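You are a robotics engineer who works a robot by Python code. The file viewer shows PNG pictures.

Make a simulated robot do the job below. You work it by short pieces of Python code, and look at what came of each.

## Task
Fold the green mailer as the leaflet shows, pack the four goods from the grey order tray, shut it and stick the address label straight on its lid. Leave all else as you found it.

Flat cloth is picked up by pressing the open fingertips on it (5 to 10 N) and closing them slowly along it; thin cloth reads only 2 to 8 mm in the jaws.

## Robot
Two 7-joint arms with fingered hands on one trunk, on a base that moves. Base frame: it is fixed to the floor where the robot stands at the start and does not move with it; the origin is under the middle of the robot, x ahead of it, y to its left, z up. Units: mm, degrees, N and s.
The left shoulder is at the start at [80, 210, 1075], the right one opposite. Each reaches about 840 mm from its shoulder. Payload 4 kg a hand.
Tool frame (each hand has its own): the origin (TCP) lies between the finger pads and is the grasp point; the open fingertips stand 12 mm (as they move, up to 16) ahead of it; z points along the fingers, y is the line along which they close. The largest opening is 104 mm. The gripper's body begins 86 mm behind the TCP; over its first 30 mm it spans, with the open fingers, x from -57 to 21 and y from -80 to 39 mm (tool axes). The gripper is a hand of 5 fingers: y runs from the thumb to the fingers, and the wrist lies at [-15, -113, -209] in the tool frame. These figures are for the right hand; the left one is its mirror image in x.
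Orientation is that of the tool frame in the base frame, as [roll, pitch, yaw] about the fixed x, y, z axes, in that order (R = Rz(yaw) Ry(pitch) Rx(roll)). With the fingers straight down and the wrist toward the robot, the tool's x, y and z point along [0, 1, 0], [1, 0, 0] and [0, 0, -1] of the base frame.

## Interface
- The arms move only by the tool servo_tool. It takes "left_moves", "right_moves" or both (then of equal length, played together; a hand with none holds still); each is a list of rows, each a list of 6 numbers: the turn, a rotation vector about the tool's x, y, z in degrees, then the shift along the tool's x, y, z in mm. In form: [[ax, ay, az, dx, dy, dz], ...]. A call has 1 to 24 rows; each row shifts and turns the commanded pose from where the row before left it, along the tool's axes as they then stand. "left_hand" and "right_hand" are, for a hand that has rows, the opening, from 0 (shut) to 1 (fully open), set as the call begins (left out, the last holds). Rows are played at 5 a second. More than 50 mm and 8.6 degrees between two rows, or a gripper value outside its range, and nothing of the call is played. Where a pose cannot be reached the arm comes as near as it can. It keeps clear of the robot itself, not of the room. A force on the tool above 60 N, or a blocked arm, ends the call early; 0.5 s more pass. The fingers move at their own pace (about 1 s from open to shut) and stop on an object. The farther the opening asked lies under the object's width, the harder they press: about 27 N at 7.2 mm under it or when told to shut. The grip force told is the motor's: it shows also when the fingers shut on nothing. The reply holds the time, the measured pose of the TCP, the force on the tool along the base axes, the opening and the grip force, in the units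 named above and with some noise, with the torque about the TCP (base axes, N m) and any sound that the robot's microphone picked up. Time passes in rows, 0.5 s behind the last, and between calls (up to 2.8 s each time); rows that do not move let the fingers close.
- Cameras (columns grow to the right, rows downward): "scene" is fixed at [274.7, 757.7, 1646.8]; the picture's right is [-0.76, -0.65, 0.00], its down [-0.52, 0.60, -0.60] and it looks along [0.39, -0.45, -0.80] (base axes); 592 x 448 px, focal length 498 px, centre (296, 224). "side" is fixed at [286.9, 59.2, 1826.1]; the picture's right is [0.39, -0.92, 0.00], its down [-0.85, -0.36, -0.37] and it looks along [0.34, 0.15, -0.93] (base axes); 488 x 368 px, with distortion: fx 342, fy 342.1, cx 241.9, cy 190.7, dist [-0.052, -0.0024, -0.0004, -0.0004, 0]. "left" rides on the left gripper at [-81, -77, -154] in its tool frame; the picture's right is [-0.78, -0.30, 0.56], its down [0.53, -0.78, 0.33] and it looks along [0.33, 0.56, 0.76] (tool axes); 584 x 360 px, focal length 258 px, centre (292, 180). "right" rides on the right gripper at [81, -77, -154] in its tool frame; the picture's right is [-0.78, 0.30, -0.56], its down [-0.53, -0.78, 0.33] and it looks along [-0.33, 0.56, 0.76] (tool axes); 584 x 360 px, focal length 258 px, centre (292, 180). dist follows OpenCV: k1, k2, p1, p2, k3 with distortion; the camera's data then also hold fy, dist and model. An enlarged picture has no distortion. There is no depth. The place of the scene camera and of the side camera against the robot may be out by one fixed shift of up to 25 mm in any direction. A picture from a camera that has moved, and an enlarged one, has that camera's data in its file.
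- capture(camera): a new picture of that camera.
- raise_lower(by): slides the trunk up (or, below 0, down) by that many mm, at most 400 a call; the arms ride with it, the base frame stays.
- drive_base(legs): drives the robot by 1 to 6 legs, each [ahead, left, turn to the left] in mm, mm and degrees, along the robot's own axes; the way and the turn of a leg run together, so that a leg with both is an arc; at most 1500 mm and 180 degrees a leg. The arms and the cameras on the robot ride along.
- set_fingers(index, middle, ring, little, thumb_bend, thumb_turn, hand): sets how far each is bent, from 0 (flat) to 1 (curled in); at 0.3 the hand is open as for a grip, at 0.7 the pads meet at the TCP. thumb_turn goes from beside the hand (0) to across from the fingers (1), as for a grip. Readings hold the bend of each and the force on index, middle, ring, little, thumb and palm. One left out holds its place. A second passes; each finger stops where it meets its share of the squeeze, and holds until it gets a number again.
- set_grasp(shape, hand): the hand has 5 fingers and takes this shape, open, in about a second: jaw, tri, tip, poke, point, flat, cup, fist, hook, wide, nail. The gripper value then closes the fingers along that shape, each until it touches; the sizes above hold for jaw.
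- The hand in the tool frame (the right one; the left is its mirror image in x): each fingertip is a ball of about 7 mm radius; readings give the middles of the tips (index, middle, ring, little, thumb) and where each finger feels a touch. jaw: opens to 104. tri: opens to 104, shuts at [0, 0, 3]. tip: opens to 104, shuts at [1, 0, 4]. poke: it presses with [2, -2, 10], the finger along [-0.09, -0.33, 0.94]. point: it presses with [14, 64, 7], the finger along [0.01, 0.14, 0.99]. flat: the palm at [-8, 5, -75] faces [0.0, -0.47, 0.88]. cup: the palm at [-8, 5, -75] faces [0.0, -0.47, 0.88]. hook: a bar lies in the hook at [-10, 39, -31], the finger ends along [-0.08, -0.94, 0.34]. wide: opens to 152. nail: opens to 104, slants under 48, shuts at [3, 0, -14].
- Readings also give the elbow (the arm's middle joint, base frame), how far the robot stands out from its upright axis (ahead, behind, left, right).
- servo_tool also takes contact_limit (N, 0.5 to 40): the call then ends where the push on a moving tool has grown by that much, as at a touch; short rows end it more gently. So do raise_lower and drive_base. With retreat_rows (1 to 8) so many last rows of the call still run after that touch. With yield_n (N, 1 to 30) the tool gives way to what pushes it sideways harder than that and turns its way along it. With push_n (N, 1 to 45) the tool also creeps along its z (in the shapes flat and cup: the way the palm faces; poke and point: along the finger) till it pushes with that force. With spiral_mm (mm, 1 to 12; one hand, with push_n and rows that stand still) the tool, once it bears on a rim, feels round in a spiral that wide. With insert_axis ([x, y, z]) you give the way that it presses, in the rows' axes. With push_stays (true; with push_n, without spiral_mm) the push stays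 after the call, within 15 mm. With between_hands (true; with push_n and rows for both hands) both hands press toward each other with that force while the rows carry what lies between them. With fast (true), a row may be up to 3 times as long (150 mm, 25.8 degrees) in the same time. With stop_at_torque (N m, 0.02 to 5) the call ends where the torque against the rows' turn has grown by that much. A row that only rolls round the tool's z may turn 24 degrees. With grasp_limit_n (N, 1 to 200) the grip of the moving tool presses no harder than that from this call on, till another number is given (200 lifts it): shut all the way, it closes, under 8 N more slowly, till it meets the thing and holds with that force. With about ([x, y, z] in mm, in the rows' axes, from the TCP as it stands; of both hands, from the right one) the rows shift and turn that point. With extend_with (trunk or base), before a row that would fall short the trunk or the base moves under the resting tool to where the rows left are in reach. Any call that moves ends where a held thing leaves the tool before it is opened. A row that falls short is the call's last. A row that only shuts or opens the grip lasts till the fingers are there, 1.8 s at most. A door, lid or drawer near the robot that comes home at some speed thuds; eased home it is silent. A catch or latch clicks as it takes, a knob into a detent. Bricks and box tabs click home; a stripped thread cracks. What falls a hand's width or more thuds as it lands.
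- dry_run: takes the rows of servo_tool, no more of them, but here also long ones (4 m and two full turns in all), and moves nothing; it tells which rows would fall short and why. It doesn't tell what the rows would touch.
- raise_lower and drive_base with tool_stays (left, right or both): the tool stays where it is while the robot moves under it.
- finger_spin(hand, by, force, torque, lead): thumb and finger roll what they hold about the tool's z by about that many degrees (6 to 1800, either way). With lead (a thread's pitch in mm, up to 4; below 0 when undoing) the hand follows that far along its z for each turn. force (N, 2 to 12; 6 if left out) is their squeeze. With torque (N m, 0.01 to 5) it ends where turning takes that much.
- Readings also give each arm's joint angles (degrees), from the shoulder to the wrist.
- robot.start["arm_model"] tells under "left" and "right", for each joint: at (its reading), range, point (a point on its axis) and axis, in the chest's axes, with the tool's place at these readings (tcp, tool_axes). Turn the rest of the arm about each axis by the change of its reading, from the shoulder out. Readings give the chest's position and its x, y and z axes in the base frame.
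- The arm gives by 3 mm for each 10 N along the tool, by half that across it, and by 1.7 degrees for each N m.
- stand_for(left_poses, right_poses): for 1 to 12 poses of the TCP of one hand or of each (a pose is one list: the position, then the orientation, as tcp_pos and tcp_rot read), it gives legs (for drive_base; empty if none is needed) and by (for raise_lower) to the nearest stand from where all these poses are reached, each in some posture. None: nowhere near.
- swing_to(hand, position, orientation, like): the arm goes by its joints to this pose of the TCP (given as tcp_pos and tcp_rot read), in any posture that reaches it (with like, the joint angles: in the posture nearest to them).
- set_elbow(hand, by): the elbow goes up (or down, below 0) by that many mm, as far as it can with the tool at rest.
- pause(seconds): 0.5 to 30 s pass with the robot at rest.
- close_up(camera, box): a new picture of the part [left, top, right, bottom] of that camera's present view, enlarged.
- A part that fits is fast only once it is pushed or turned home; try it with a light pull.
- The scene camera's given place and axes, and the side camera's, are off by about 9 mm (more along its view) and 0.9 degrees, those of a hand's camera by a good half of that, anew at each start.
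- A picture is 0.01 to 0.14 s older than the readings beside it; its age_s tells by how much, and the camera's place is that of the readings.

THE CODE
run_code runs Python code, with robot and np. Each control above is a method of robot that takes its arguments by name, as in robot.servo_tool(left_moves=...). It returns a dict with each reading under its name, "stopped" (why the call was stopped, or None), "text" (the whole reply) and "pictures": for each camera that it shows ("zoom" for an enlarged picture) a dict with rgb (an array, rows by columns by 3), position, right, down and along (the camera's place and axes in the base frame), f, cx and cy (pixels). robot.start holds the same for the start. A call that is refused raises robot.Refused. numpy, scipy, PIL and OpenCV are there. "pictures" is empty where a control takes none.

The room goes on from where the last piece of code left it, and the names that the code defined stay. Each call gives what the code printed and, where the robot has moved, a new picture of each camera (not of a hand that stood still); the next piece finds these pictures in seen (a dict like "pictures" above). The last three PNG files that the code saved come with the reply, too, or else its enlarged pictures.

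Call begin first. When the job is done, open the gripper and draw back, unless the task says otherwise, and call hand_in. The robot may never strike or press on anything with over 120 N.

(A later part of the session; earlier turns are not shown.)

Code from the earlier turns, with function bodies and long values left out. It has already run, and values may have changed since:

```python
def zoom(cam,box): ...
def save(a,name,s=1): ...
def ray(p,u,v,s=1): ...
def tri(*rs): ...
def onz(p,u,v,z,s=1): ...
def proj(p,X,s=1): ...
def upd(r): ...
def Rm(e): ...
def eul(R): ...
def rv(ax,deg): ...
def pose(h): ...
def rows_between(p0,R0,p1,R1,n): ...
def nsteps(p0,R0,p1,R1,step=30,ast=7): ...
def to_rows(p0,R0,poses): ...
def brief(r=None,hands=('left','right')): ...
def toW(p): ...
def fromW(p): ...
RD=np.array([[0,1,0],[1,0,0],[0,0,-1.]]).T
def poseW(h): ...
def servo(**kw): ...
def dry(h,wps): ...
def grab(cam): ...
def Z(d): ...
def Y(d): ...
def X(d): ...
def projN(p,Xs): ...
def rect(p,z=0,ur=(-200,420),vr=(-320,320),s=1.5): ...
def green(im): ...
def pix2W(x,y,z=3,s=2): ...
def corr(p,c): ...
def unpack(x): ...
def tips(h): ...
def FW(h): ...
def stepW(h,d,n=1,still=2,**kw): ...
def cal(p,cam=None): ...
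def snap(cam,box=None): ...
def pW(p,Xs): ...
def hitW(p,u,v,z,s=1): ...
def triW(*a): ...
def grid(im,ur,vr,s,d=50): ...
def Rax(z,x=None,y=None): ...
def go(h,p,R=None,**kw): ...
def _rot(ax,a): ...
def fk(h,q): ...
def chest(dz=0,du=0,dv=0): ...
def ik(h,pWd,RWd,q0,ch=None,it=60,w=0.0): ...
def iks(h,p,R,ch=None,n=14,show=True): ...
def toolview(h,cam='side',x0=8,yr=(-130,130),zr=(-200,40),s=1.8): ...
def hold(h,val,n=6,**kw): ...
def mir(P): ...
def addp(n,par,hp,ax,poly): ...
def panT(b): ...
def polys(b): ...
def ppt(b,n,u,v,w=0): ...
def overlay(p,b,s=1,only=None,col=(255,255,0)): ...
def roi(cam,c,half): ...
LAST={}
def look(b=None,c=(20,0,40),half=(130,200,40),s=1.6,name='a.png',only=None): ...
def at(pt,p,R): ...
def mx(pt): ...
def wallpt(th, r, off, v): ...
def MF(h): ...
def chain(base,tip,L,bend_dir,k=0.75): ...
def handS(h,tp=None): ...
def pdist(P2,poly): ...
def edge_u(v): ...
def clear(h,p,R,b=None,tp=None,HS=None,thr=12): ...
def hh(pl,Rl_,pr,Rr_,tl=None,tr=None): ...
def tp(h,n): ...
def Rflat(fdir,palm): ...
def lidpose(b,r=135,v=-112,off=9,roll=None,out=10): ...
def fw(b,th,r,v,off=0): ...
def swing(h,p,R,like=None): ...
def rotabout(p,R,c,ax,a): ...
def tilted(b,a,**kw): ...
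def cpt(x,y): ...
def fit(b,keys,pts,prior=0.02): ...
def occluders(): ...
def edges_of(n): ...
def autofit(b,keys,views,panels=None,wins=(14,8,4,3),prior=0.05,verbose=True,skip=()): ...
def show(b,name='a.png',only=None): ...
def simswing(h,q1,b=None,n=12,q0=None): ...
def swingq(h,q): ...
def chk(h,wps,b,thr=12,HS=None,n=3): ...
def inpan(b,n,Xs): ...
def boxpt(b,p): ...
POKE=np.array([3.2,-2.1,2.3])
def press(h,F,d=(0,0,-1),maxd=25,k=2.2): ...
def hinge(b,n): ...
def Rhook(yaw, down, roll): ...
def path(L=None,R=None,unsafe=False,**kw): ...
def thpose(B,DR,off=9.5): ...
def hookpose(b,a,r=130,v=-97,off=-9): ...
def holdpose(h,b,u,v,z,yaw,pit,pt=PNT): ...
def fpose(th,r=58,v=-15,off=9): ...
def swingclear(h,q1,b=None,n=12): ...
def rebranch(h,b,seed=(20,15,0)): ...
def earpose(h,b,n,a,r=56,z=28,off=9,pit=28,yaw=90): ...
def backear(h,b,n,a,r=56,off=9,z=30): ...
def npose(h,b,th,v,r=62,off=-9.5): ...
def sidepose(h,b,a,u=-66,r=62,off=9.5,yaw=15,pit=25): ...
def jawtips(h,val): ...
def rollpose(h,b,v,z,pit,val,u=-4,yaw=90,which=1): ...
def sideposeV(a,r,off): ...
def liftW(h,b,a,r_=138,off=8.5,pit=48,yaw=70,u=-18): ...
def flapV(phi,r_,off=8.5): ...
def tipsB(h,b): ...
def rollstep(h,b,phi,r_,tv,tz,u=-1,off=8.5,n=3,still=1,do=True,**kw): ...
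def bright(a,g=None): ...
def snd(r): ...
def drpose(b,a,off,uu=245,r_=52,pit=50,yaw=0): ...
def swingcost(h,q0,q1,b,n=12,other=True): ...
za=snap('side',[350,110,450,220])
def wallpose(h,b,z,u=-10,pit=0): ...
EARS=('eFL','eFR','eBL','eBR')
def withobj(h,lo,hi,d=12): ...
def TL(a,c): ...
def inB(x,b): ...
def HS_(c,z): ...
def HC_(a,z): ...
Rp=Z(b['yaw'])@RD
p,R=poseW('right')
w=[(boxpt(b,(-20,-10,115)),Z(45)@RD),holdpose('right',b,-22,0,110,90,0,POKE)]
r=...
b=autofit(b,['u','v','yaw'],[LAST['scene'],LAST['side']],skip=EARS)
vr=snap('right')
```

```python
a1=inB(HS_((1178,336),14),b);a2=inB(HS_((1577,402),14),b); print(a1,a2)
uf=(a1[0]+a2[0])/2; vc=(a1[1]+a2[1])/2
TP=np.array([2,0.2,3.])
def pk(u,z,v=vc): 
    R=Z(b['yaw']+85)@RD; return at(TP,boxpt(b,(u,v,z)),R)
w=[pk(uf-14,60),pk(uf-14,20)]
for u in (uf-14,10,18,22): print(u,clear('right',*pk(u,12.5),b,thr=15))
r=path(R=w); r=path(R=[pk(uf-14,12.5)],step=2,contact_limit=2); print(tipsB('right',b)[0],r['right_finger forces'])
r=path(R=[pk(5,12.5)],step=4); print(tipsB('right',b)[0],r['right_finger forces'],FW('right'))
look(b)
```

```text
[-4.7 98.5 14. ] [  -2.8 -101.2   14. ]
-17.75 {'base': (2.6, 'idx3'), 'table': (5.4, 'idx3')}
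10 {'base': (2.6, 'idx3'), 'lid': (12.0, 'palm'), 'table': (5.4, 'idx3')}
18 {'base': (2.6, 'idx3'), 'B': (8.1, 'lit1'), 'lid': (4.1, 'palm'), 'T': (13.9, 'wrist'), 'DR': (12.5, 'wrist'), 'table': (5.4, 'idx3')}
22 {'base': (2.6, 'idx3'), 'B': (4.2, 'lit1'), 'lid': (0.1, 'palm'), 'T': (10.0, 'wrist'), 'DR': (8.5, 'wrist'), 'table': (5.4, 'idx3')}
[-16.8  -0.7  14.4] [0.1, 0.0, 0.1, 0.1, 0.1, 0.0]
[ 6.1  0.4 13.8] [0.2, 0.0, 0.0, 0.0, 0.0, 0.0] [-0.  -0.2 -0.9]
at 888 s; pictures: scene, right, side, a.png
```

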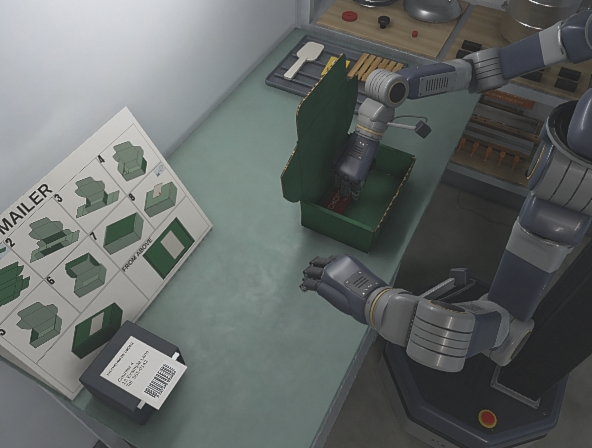

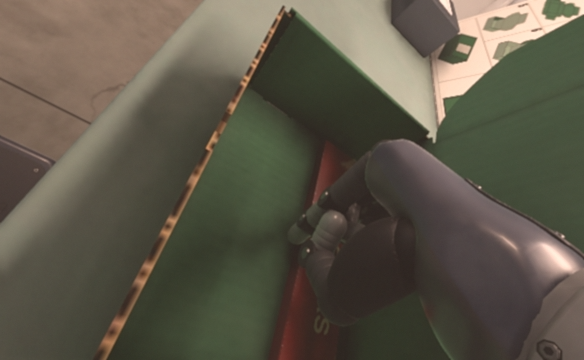

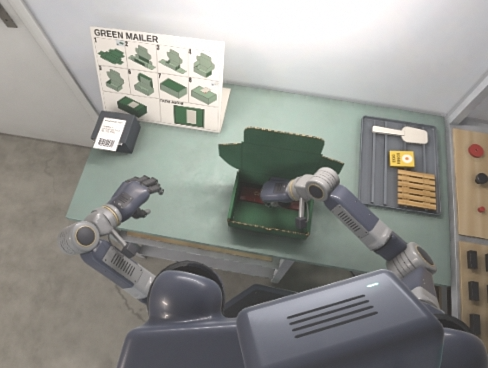

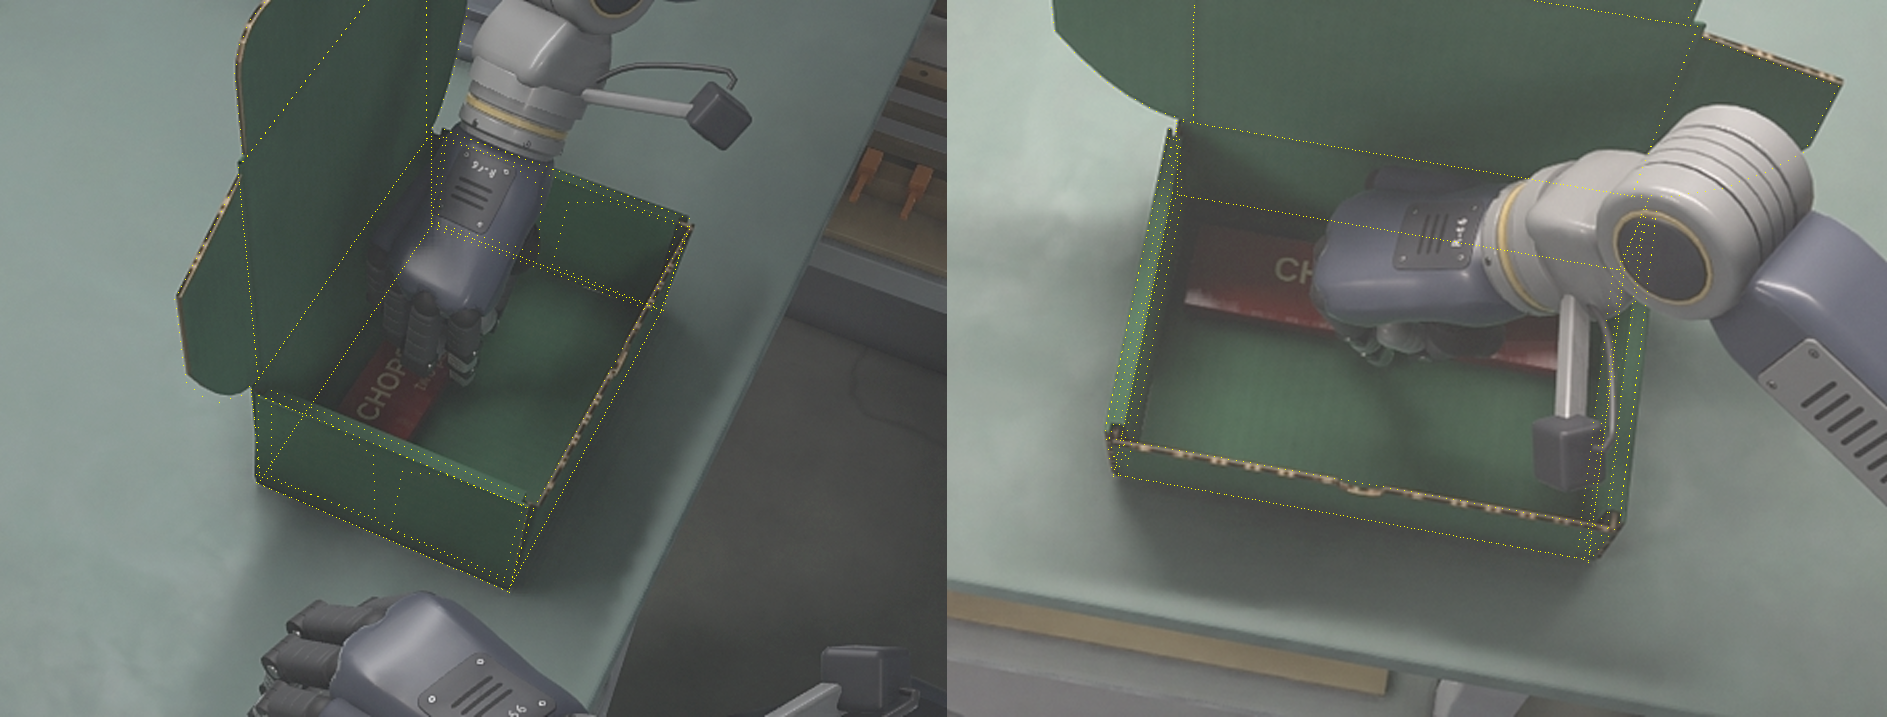

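```python
def pk(u,z,v=vc,lean=0): 
    R=Z(b['yaw'])@Y(-lean)@Z(85)@RD; return at(TP,boxpt(b,(u,v,z)),R)
print(clear('right',*pk(20,13,lean=8),b,thr=15))
r=path(R=[pk(9,13.5,lean=8),pk(20,13.5,lean=8)],step=4,ast=3); print(tipsB('right',b)[0],r['right_finger forces'],FW('right'))
r=path(R=[pk(8,16,lean=8),pk(-5,115,lean=8)])
w=[(np.array([-20,-160,130.]),Z(60)@RD),(np.array([60,-310,120.]),Z(30)@RD)]
if chk('right',w,b,thr=30): r=path(R=w); print(toW(r['right_elbow']))
r=upd(robot.set_grasp(shape='jaw',hand='right')); r=hold('right',0.42,n=4)
w=[(np.array([200,-335,110.]),Z(5)@RD),(np.array([365,-338,70.]),Z(4)@RD)]
if chk('right',w,b,thr=30): r=path(R=w); print(toW(r['right_elbow'])); brief(r,['right'])
look(b); b=autofit(b,['u','v','yaw'],[LAST['scene'],LAST['side']],skip=EARS);show(b)
zs=snap('side',[360,105,450,175]); save(zs['rgb'],'b.png',2.5)
zc=snap('scene',[265,25,365,100]); save(bright(zc['rgb'],1.5),'c.png',2)
```

```text
{'base': (3.1, 'idx3'), 'table': (5.9, 'idx3')}
[19.1 -2.1 12.6] [0.2, 0.0, 0.1, 0.1, 0.1, 0.0] [-0.6 -0.1  0.2]
right every row is in reach | {}
[-246.2 -465.6  140.3]
right every row is in reach | {'tray': (37.8, 'idx3', [365.0, -338.0, 70.0])}
[ -47.9 -381.9  266.1]
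R W [ 365.8 -337.3   68.1] rot [179.8   0.2 104.9] F [-0.3 -0.4  0.4] w 43.3 ff [0.0, 0.0, 0.1, 0.0, 0.0, 0.0] j [16, 72, -46, 26, 44, -53, -3]
{'u': 19.8, 'v': 23.0, 'yaw': 1.5} n 556 med 0.64
at 901 s; pictures: scene, right, side, a.png, b.png, c.png
```

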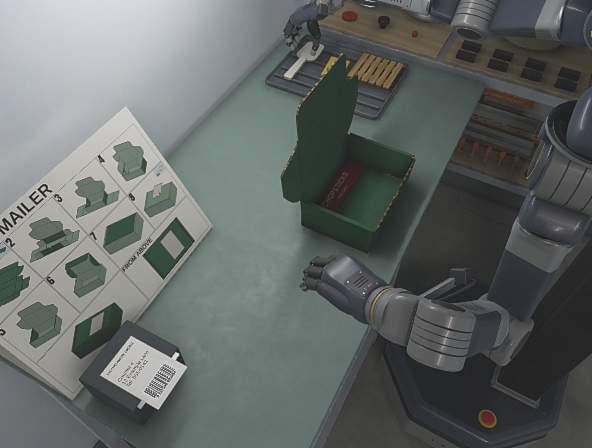

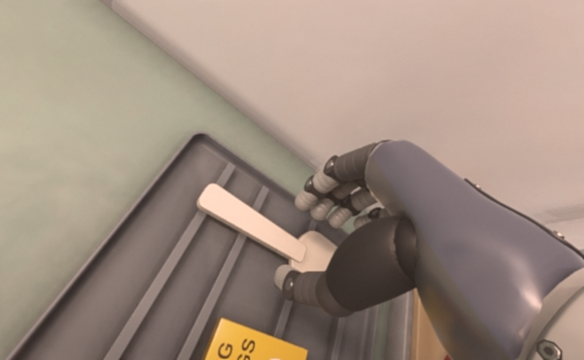

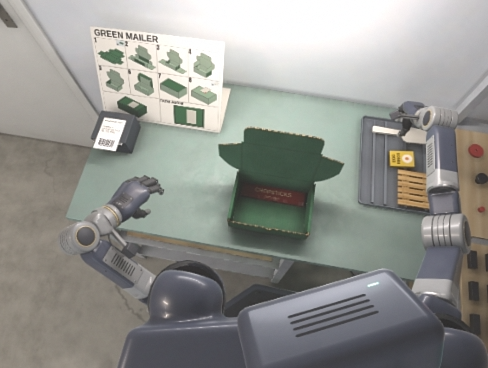

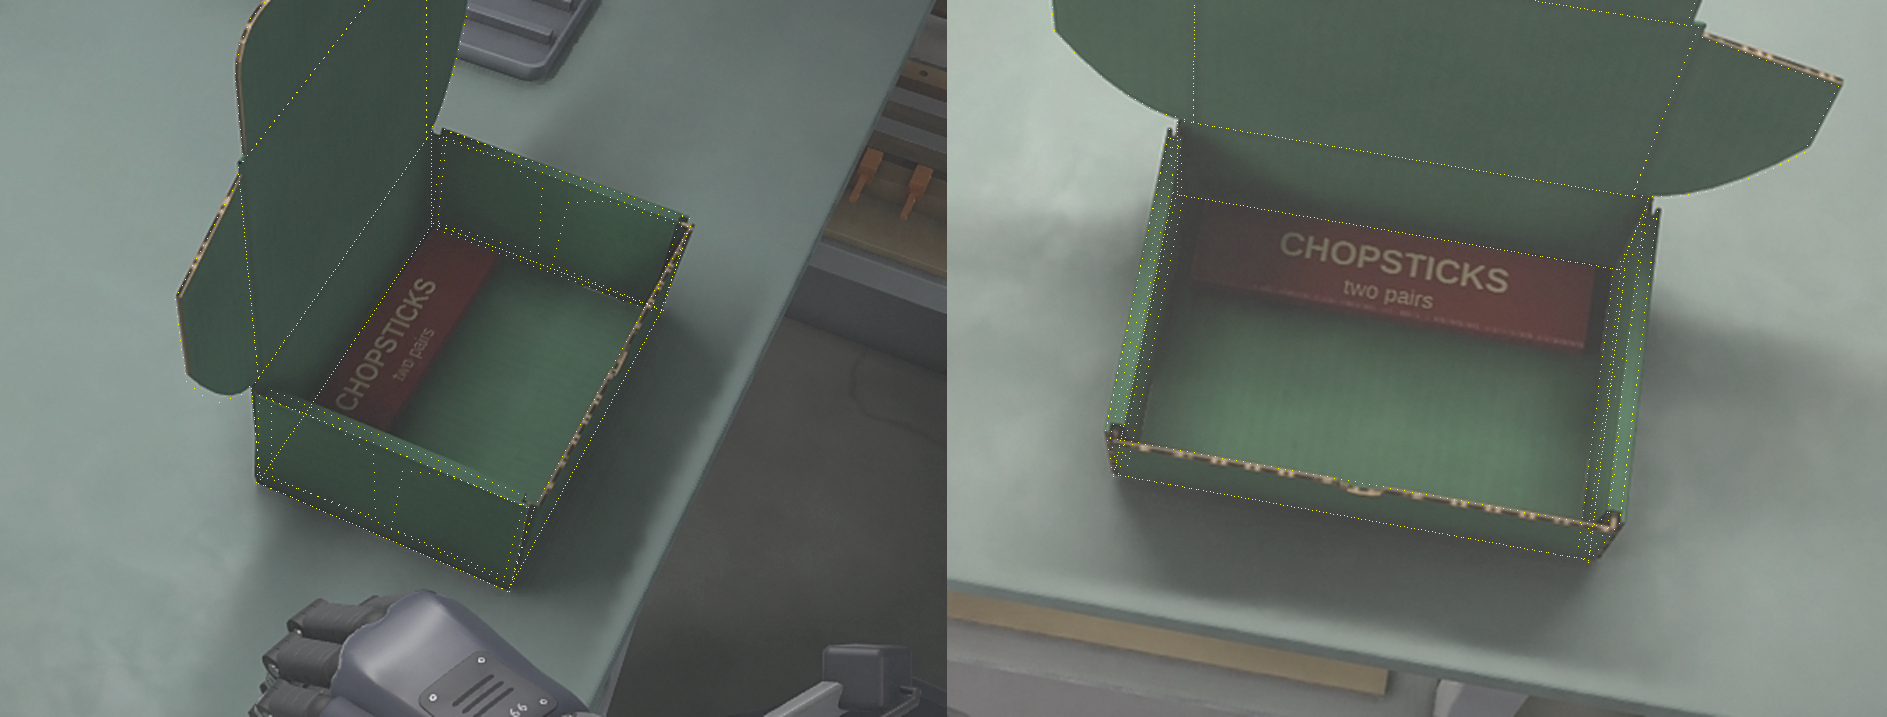

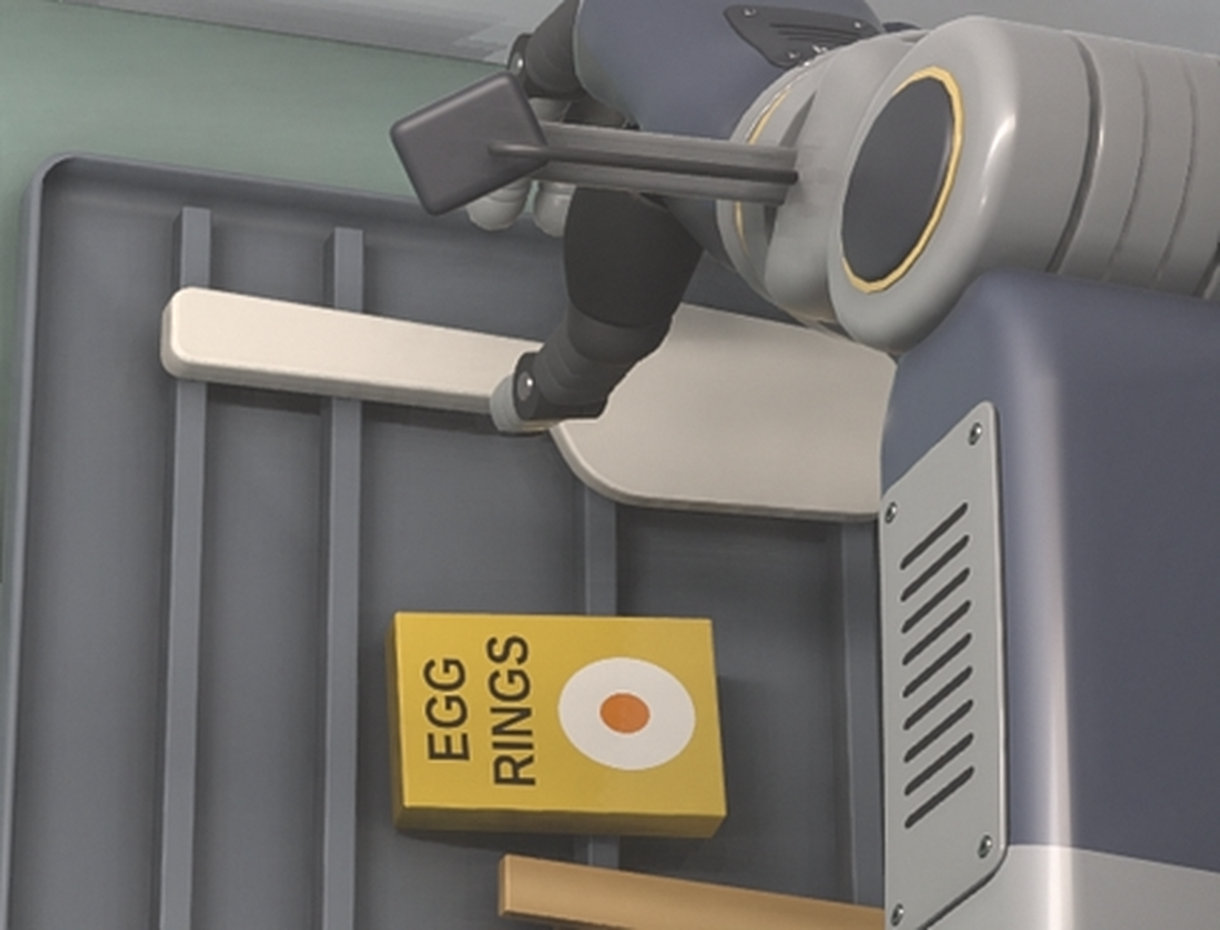

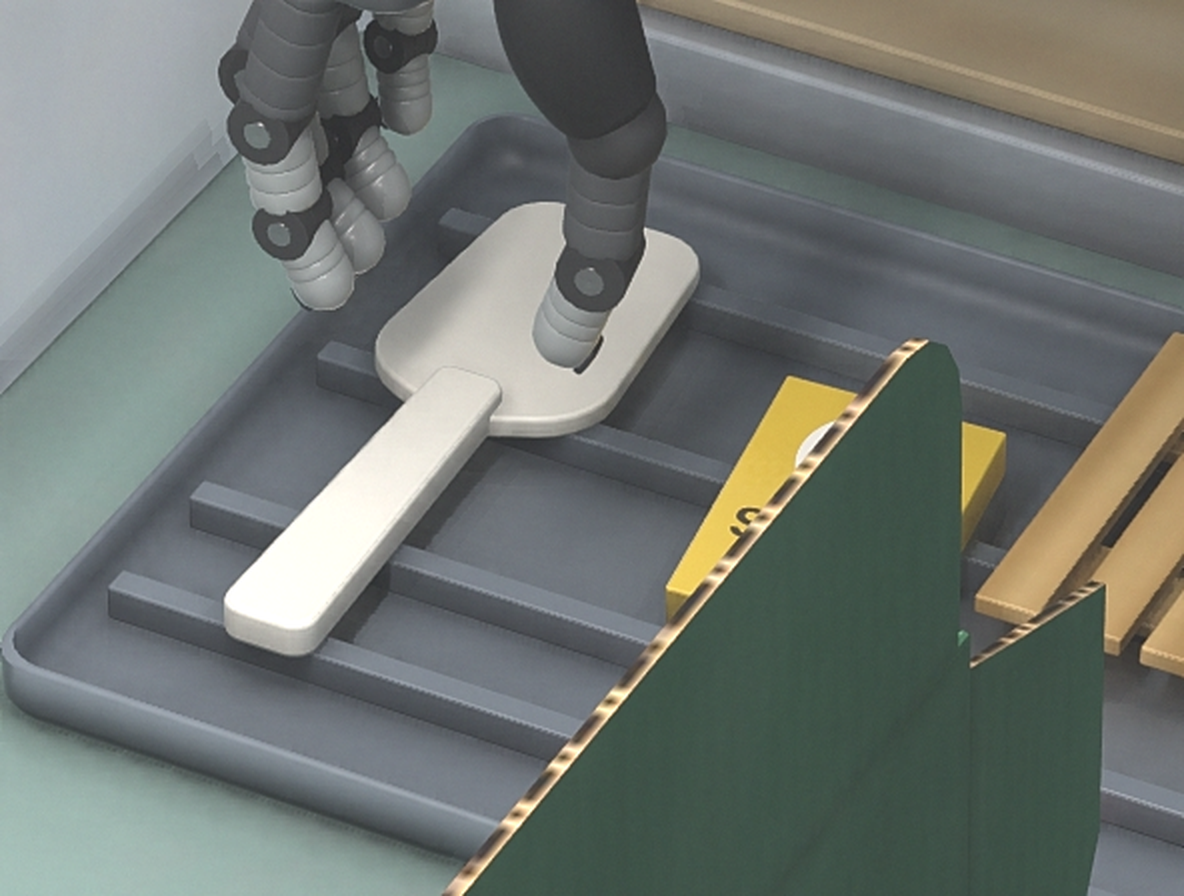

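```python
vr=snap('right',[180,160,380,360])
ur=(320,430);vv=(-410,-250);s=4
ims=[grid(rect(p,19,ur,vv,s),ur,vv,s,10) for p in (vr,zs,zc)]
save(np.vstack([np.hstack(ims[:2]),np.hstack([ims[2],grid(rect(za,19,ur,(-490,-330),s),ur,(-490,-330),s,10)])]),'a.png',1.3)
```

```text
at 901 s; pictures: a.png
```

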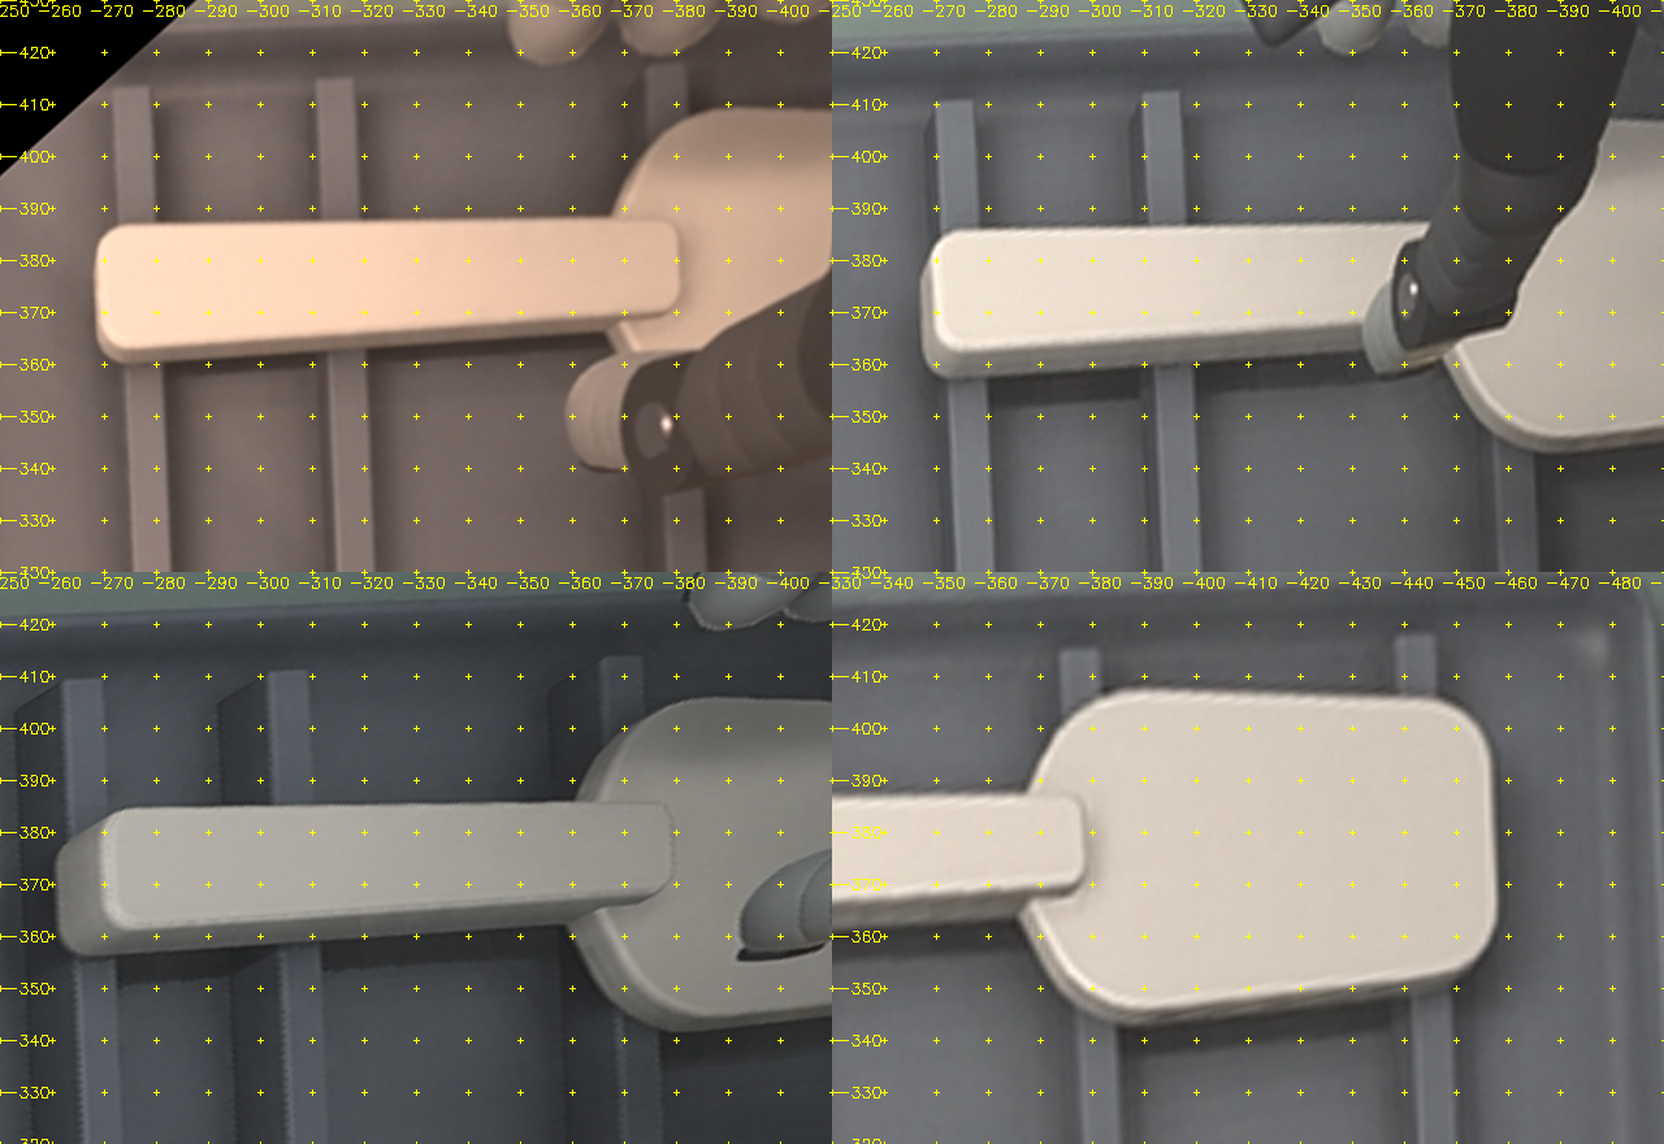

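```python
Rg=Z(2)@RD
r=path(R=[(np.array([377,-331.5,40.]),Rg)],rh=0.36); r=hold('right',0.36,n=2); print(poseW('right')[0],r['right_joint angles'])
r=path(R=[(np.array([377,-331.5,19.5]),Rg)],step=3,contact_limit=3); print(tips('right').round(1),FW('right'),r['right_finger forces'])
if poseW('right')[0][2]<22.5:
    r=hold('right',0.0,n=7,grasp_limit_n=16); brief(r,['right']); print(r.get('right_touch'))
    r=stepW('right',(0,0,20),n=5,still=3); brief(r,['right']); print(MF('right'),r.get('right_touch'))
zs=snap('side',[360,105,450,175]); save(zs['rgb'],'b.png',2.5)
zc=snap('scene',[265,25,365,100]); save(bright(zc['rgb'],1.5),'c.png',2)
```

```text
[ 376.3 -332.3   41.8] [10.8, 73.5, -44.4, 13.0, 45.2, -46.2, -4.7]
[[ 402.9 -324.4   15.6]
 [ 404.  -342.1   16.2]
 [ 404.  -357.1   19.4]
 [ 408.1 -373.8   32. ]
 [ 350.2 -331.5   17.7]] [ 0.  -0.3  0.2] [0.1, 0.0, 0.0, 0.1, 0.0, 0.0]
R W [ 377.5 -331.1   20.4] rot [180.   -0.1 102.8] F [-0.9 -0.2  0. ] w 14.4 ff [9.3, 2.9, 2.1, 0.1, 14.3, 0.0] j [9, 73, -43, 8, 46, -42, -8]
[[6.9, 9.4, 3.9], [-11.1, 6.8, 3.4], [-26.5, 6.1, 0.0], None, [0.8, -12.6, 3.0]]
R W [ 377.3 -330.4   40.8] rot [180.   -0.1 102.8] F [-0.7 -0.4  0.2] w 14.5 ff [9.1, 2.9, 2.9, 0.0, 14.7, 0.1] j [11, 73, -44, 14, 45, -46, -4]
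[-0.   0.  -0.4] [[6.6, 8.9, 3.5], [-10.7, 6.6, 3.6], [-27.1, 6.1, -0.2], None, [0.5, -11.7, 3.1]]
at 909 s; pictures: scene, right, side, b.png, c.png
```

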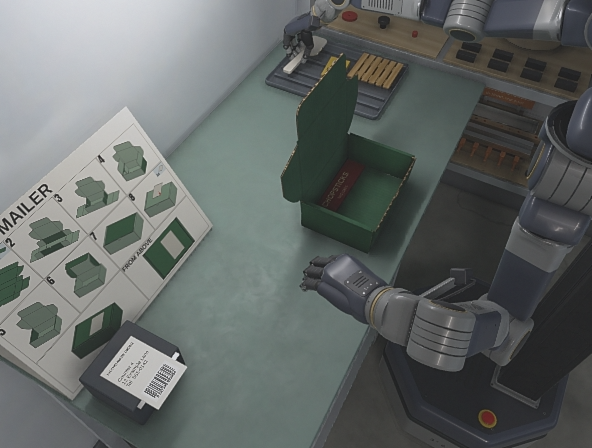

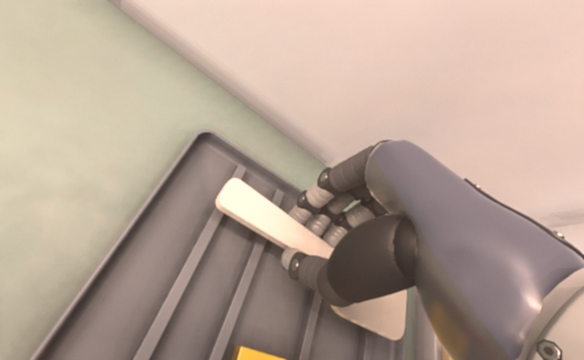

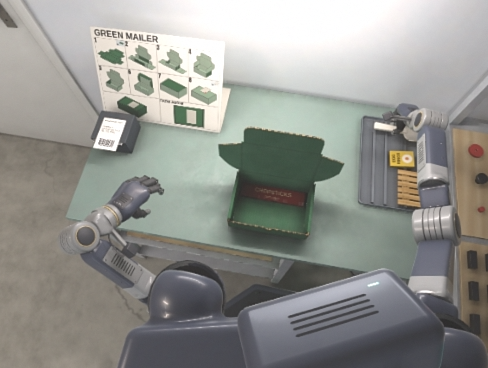

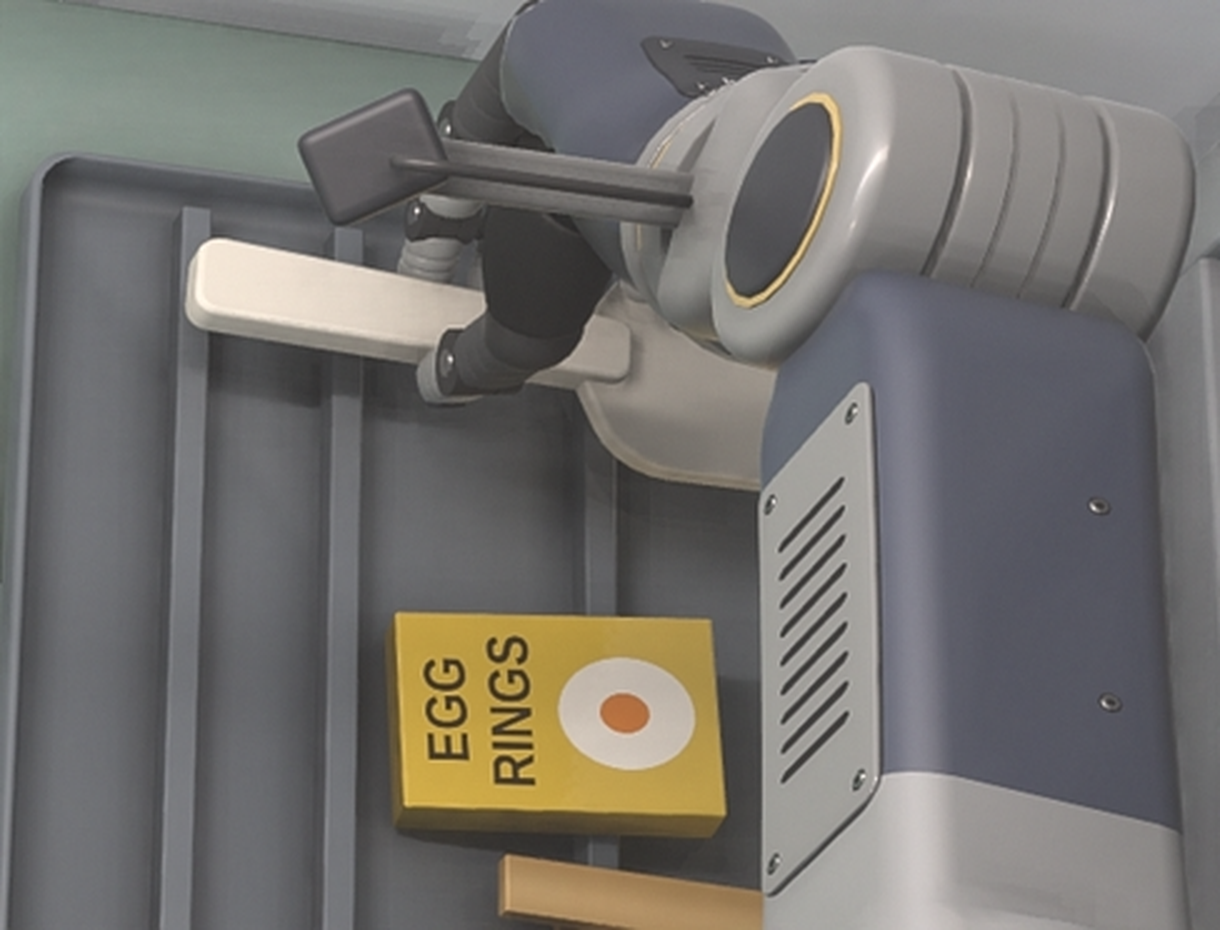

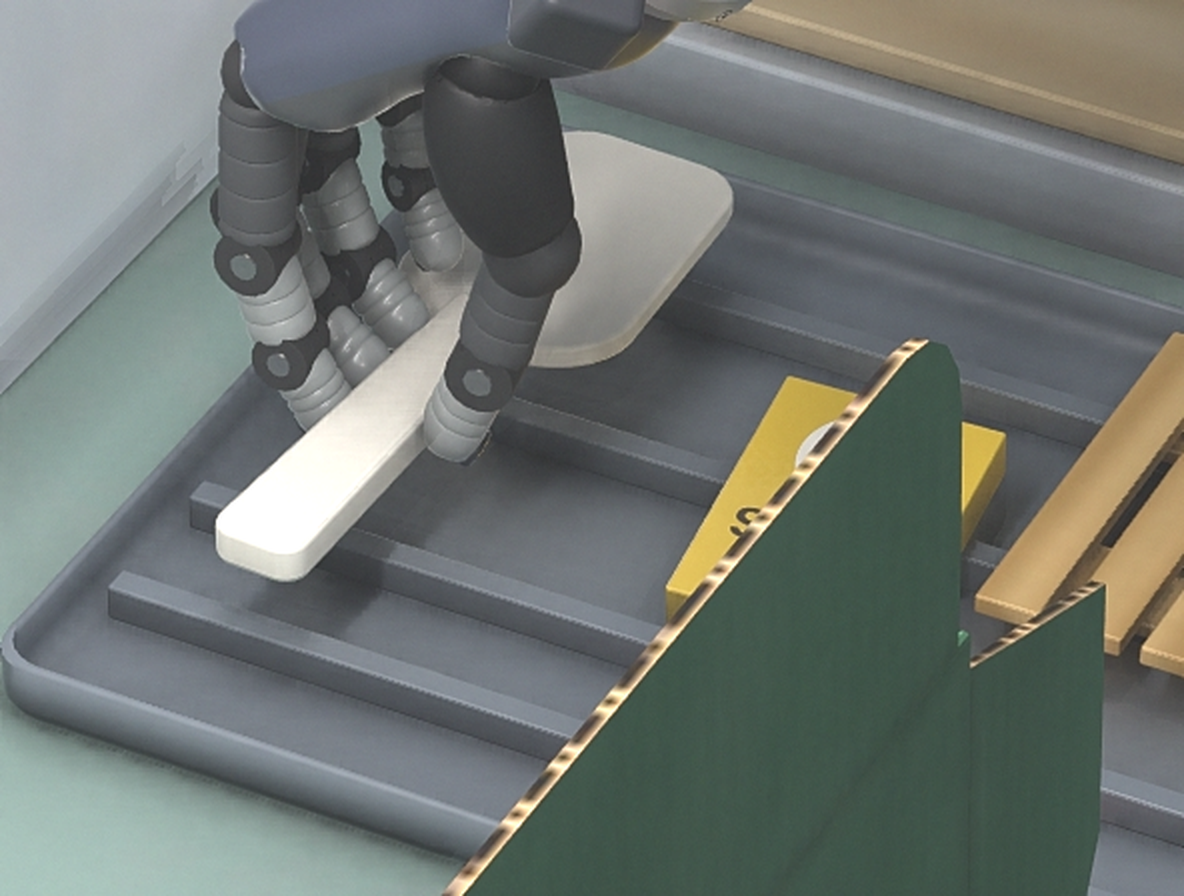

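```python
HSo=withobj('right',(-128,-38,0),(64,30,12))
Rp=Z(b['yaw']+3)@RD
w=[(np.array([360,-332,70.]),Z(2)@RD),(np.array([200,-300,115.]),Z(2)@RD),(np.array([60,-270,125.]),Z(2)@RD),(np.array([0,-120,125.]),Z(2)@RD),(boxpt(b,(-5,32,110)),Rp)]
ok=chk('right',w,b,thr=25,HS=HSo,n=6)
if ok:
    for x in w:
        r=path(R=[x],step=25,ast=6); print(toW(r['right_elbow']).round(),r['right_joint angles'],r['right_finger forces'])
        if r['stopped']: break
    look(b)
```

```text
right every row is in reach | {'tray': (13.5, 'obj', [374.0, -331.0, 46.0]), 'SR': (21.6, 'obj', [12.0, 26.0, 112.0]), 'PR': (21.1, 'obj', [12.0, 26.0, 112.0]), 'IR': (21.1, 'obj', [12.0, 26.0, 112.0]), 'eBR': (24.9, 'obj', [12.0, 26.0, 112.0]), 'PL': (23.1, 'obj', [14.0, 55.0, 110.0]), 'IL': (23.1, 'obj', [14.0, 55.0, 110.0])}
[ -56. -390.  259.] [17.9, 70.3, -49.0, 30.2, 43.5, -54.0, 3.2] [8.8, 2.7, 2.9, 0.1, 14.3, 0.0]
[-146. -450.  181.] [39.9, 52.6, -55.7, 88.3, 32.0, -81.1, 22.4] [8.9, 2.7, 2.8, 0.0, 14.3, 0.0]
[-215. -448.  139.] [52.8, 39.4, -64.6, 120.9, 25.5, -97.9, 29.0] [8.6, 3.2, 2.4, 0.1, 13.9, 0.0]
[-139. -368.  145.] [18.9, 41.1, -69.2, 122.4, 10.5, -112.8, 58.0] [8.7, 3.0, 2.3, 0.1, 14.0, 0.0]
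[ -87. -241.  186.] [-16.3, 52.6, -61.4, 91.9, 10.8, -105.8, 71.6] [8.9, 3.2, 2.0, 0.0, 13.8, 0.1]
at 919 s; pictures: scene, right, side, a.png
```

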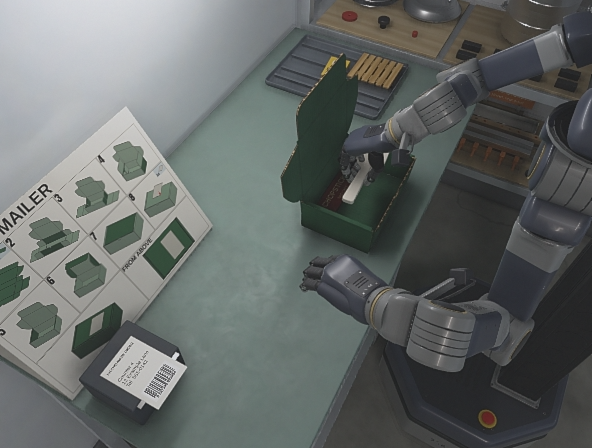

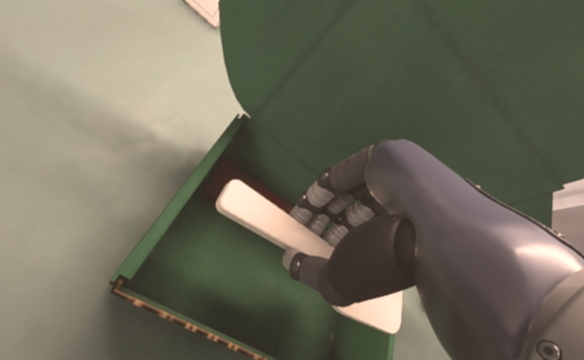

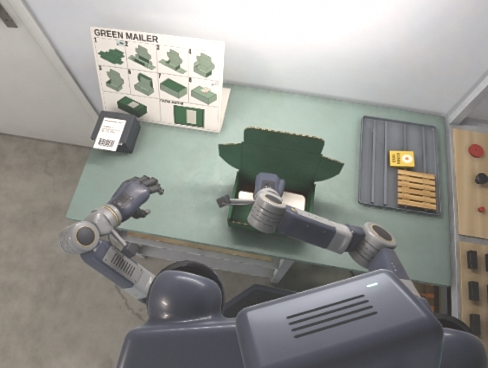

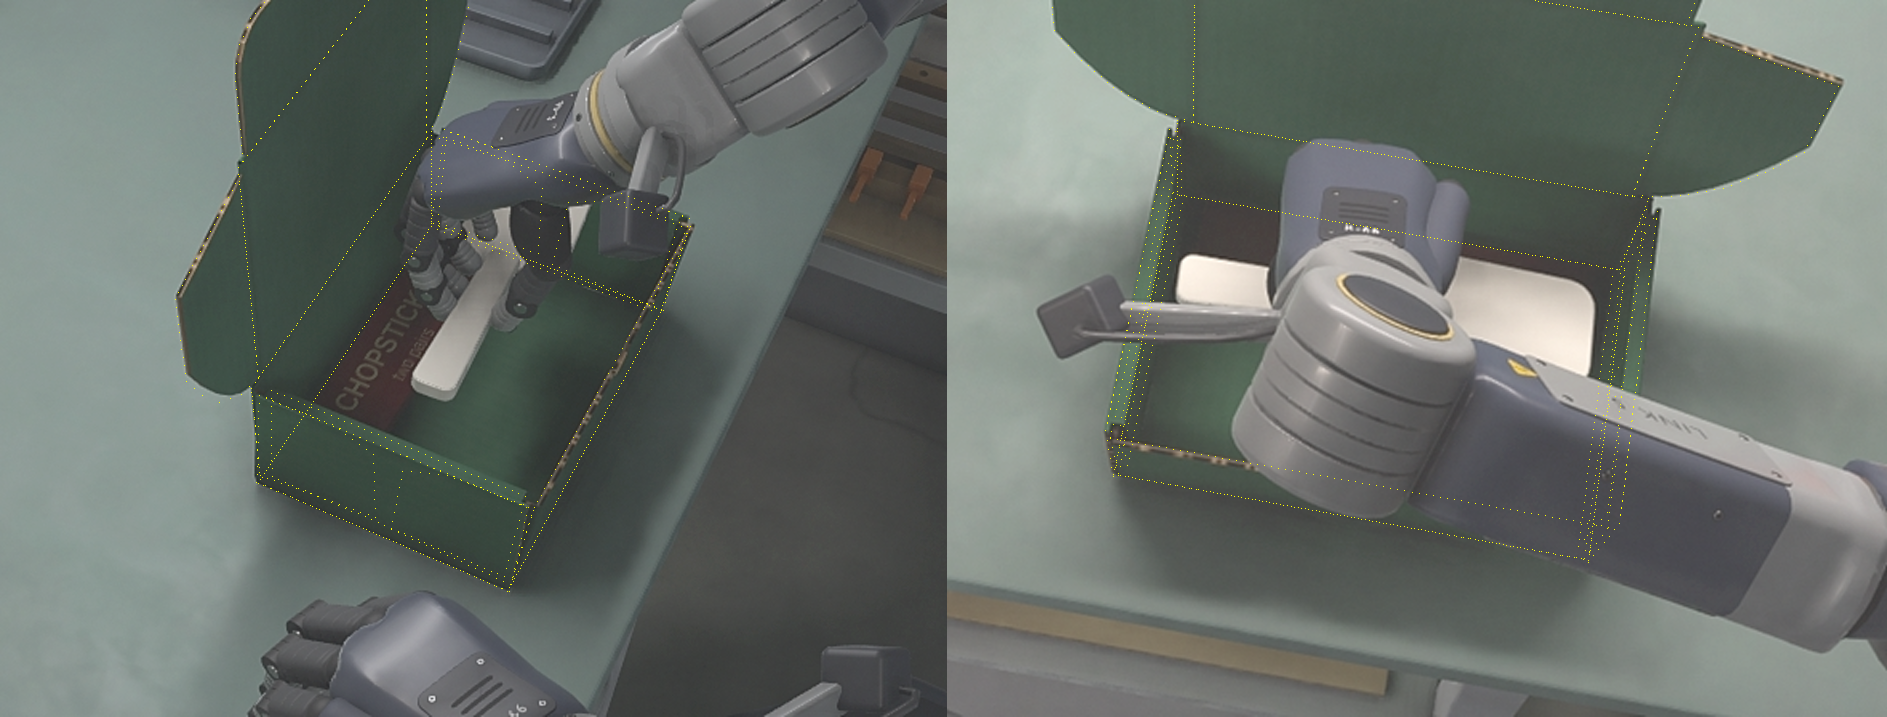

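```python
x,e=TL((428,383),(1179,278)); print('handle end',inB(x,b),e)
vr=snap('right'); x2,e2=triW((vr,400,330,1),(LAST['side'],1586-LAST['w'],378,LAST['s'][1])); print('blade front corner',inB(x2,b),e2)
for z in (100,108): print(z,[inB(HS_(c,z),b) for c in ((1593,335),(1460,258),(1565,280))])
print('chop front',inB(HS_((1190,283),14),b),inB(HS_((1583,345),14),b), 'tcp',inB(poseW('right')[0],b))
```

```text
handle end [ -9.5  95.  112.2] [1.3 1.3]
blade front corner [-23.8 -93.3 105.9] [1.3 1.3]
100 [array([  0.7, -94.6, 100. ]), array([ 27.1, -29.7, 100. ]), array([ 25.1, -78.8, 100. ])]
108 [array([ -2.3, -93.7, 108. ]), array([ 23.8, -29.4, 108. ]), array([ 21.8, -78. , 108. ])]
chop front [24.2 98.1 14. ] [  27.3 -100.3   14. ] tcp [ -4.8  31.9 108.1]
at 919 s; pictures: none, as the robot has not moved
```

```python
Rp=Z(b['yaw']+1.5)@RD
w=[(boxpt(b,(-12,31.3,98)),Rp),(boxpt(b,(-12.5,31.3,35)),Rp)]
chk('right',w+[(boxpt(b,(-12.5,31.3,15)),Rp)],b,thr=14,HS=HSo)
r=path(R=w[:1]); r=path(R=w[1:],step=8,contact_limit=3); brief(r,['right']); print(toW(r['right_elbow']))
if not r['stopped']:
    r=path(R=[(boxpt(b,(-12.5,31.3,11)),Rp)],step=2,contact_limit=2.5); brief(r,['right']); print(tipsB('right',b))
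    if poseW('right')[0][2]<19:
        r=hold('right',0.3,n=5); r=stepW('right',(0,0,20),n=5,still=0); r=stepW('right',(0,0,85),n=4,still=0)
        w=[(np.array([0,-120,125.]),Z(2)@RD),(np.array([60,-270,125.]),Z(2)@RD),(np.array([150,-380,110.]),Z(2)@RD)]
        if chk('right',w,b,thr=25): r=path(R=w); print(toW(r['right_elbow']))
look(b); b=autofit(b,['u','v','yaw'],[LAST['scene'],LAST['side']],skip=EARS);show(b)
```

```text
right every row is in reach | {'IR': (12.6, 'obj', [6.0, 54.0, 15.0]), 'base': (0.2, 'obj', [6.0, 54.0, 15.0]), 'table': (3.0, 'obj', [6.0, 54.0, 15.0])}
R W [ 7.  55.  34.8] rot [-180.    -0.1  103.4] F [0.7 0.5 1.3] w 14.1 ff [9.2, 2.6, 1.5, 0.0, 13.3, 0.1] j [-15, 45, -67, 88, 5, -98, 77]
[-110.5 -253.9  153.2]
extra {'stopped in row 12 (right hand)': "the force on the tool changed by as much as was asked; the commanded pose now lies on the row's line, as far along as the tool got"}
STOP stopped in row 12 (right hand): the force on the tool changed by as much as was asked; the commanded pose now lies on the row's line, as far along as the tool got
R W [ 8.2 54.8 14.7] rot [-179.9    0.2  103.9] F [-0.5 -0.3 -0.1] w 13.5 ff [9.6, 2.7, 1.5, 0.0, 13.6, 0.1] j [-14, 43, -69, 86, 4, -94, 77]
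STOPPED: stopped in row 12 (right hand): the force on the tool changed by as much as was asked; the commanded pose now lies on the row's line, as far along as the tool got
[[  1.   37.7  10.3]
 [  1.8  22.7  10.3]
 [  1.9   5.7  14.1]
 [  0.5 -10.6  26.6]
 [-27.6  31.2  11.5]]
right every row is in reach | {}
[-213.7 -475.8  160.7]
{'u': 20.4, 'v': 22.9, 'yaw': 1.6} n 539 med 0.75
at 934 s; pictures: scene, right, side, a.png
```

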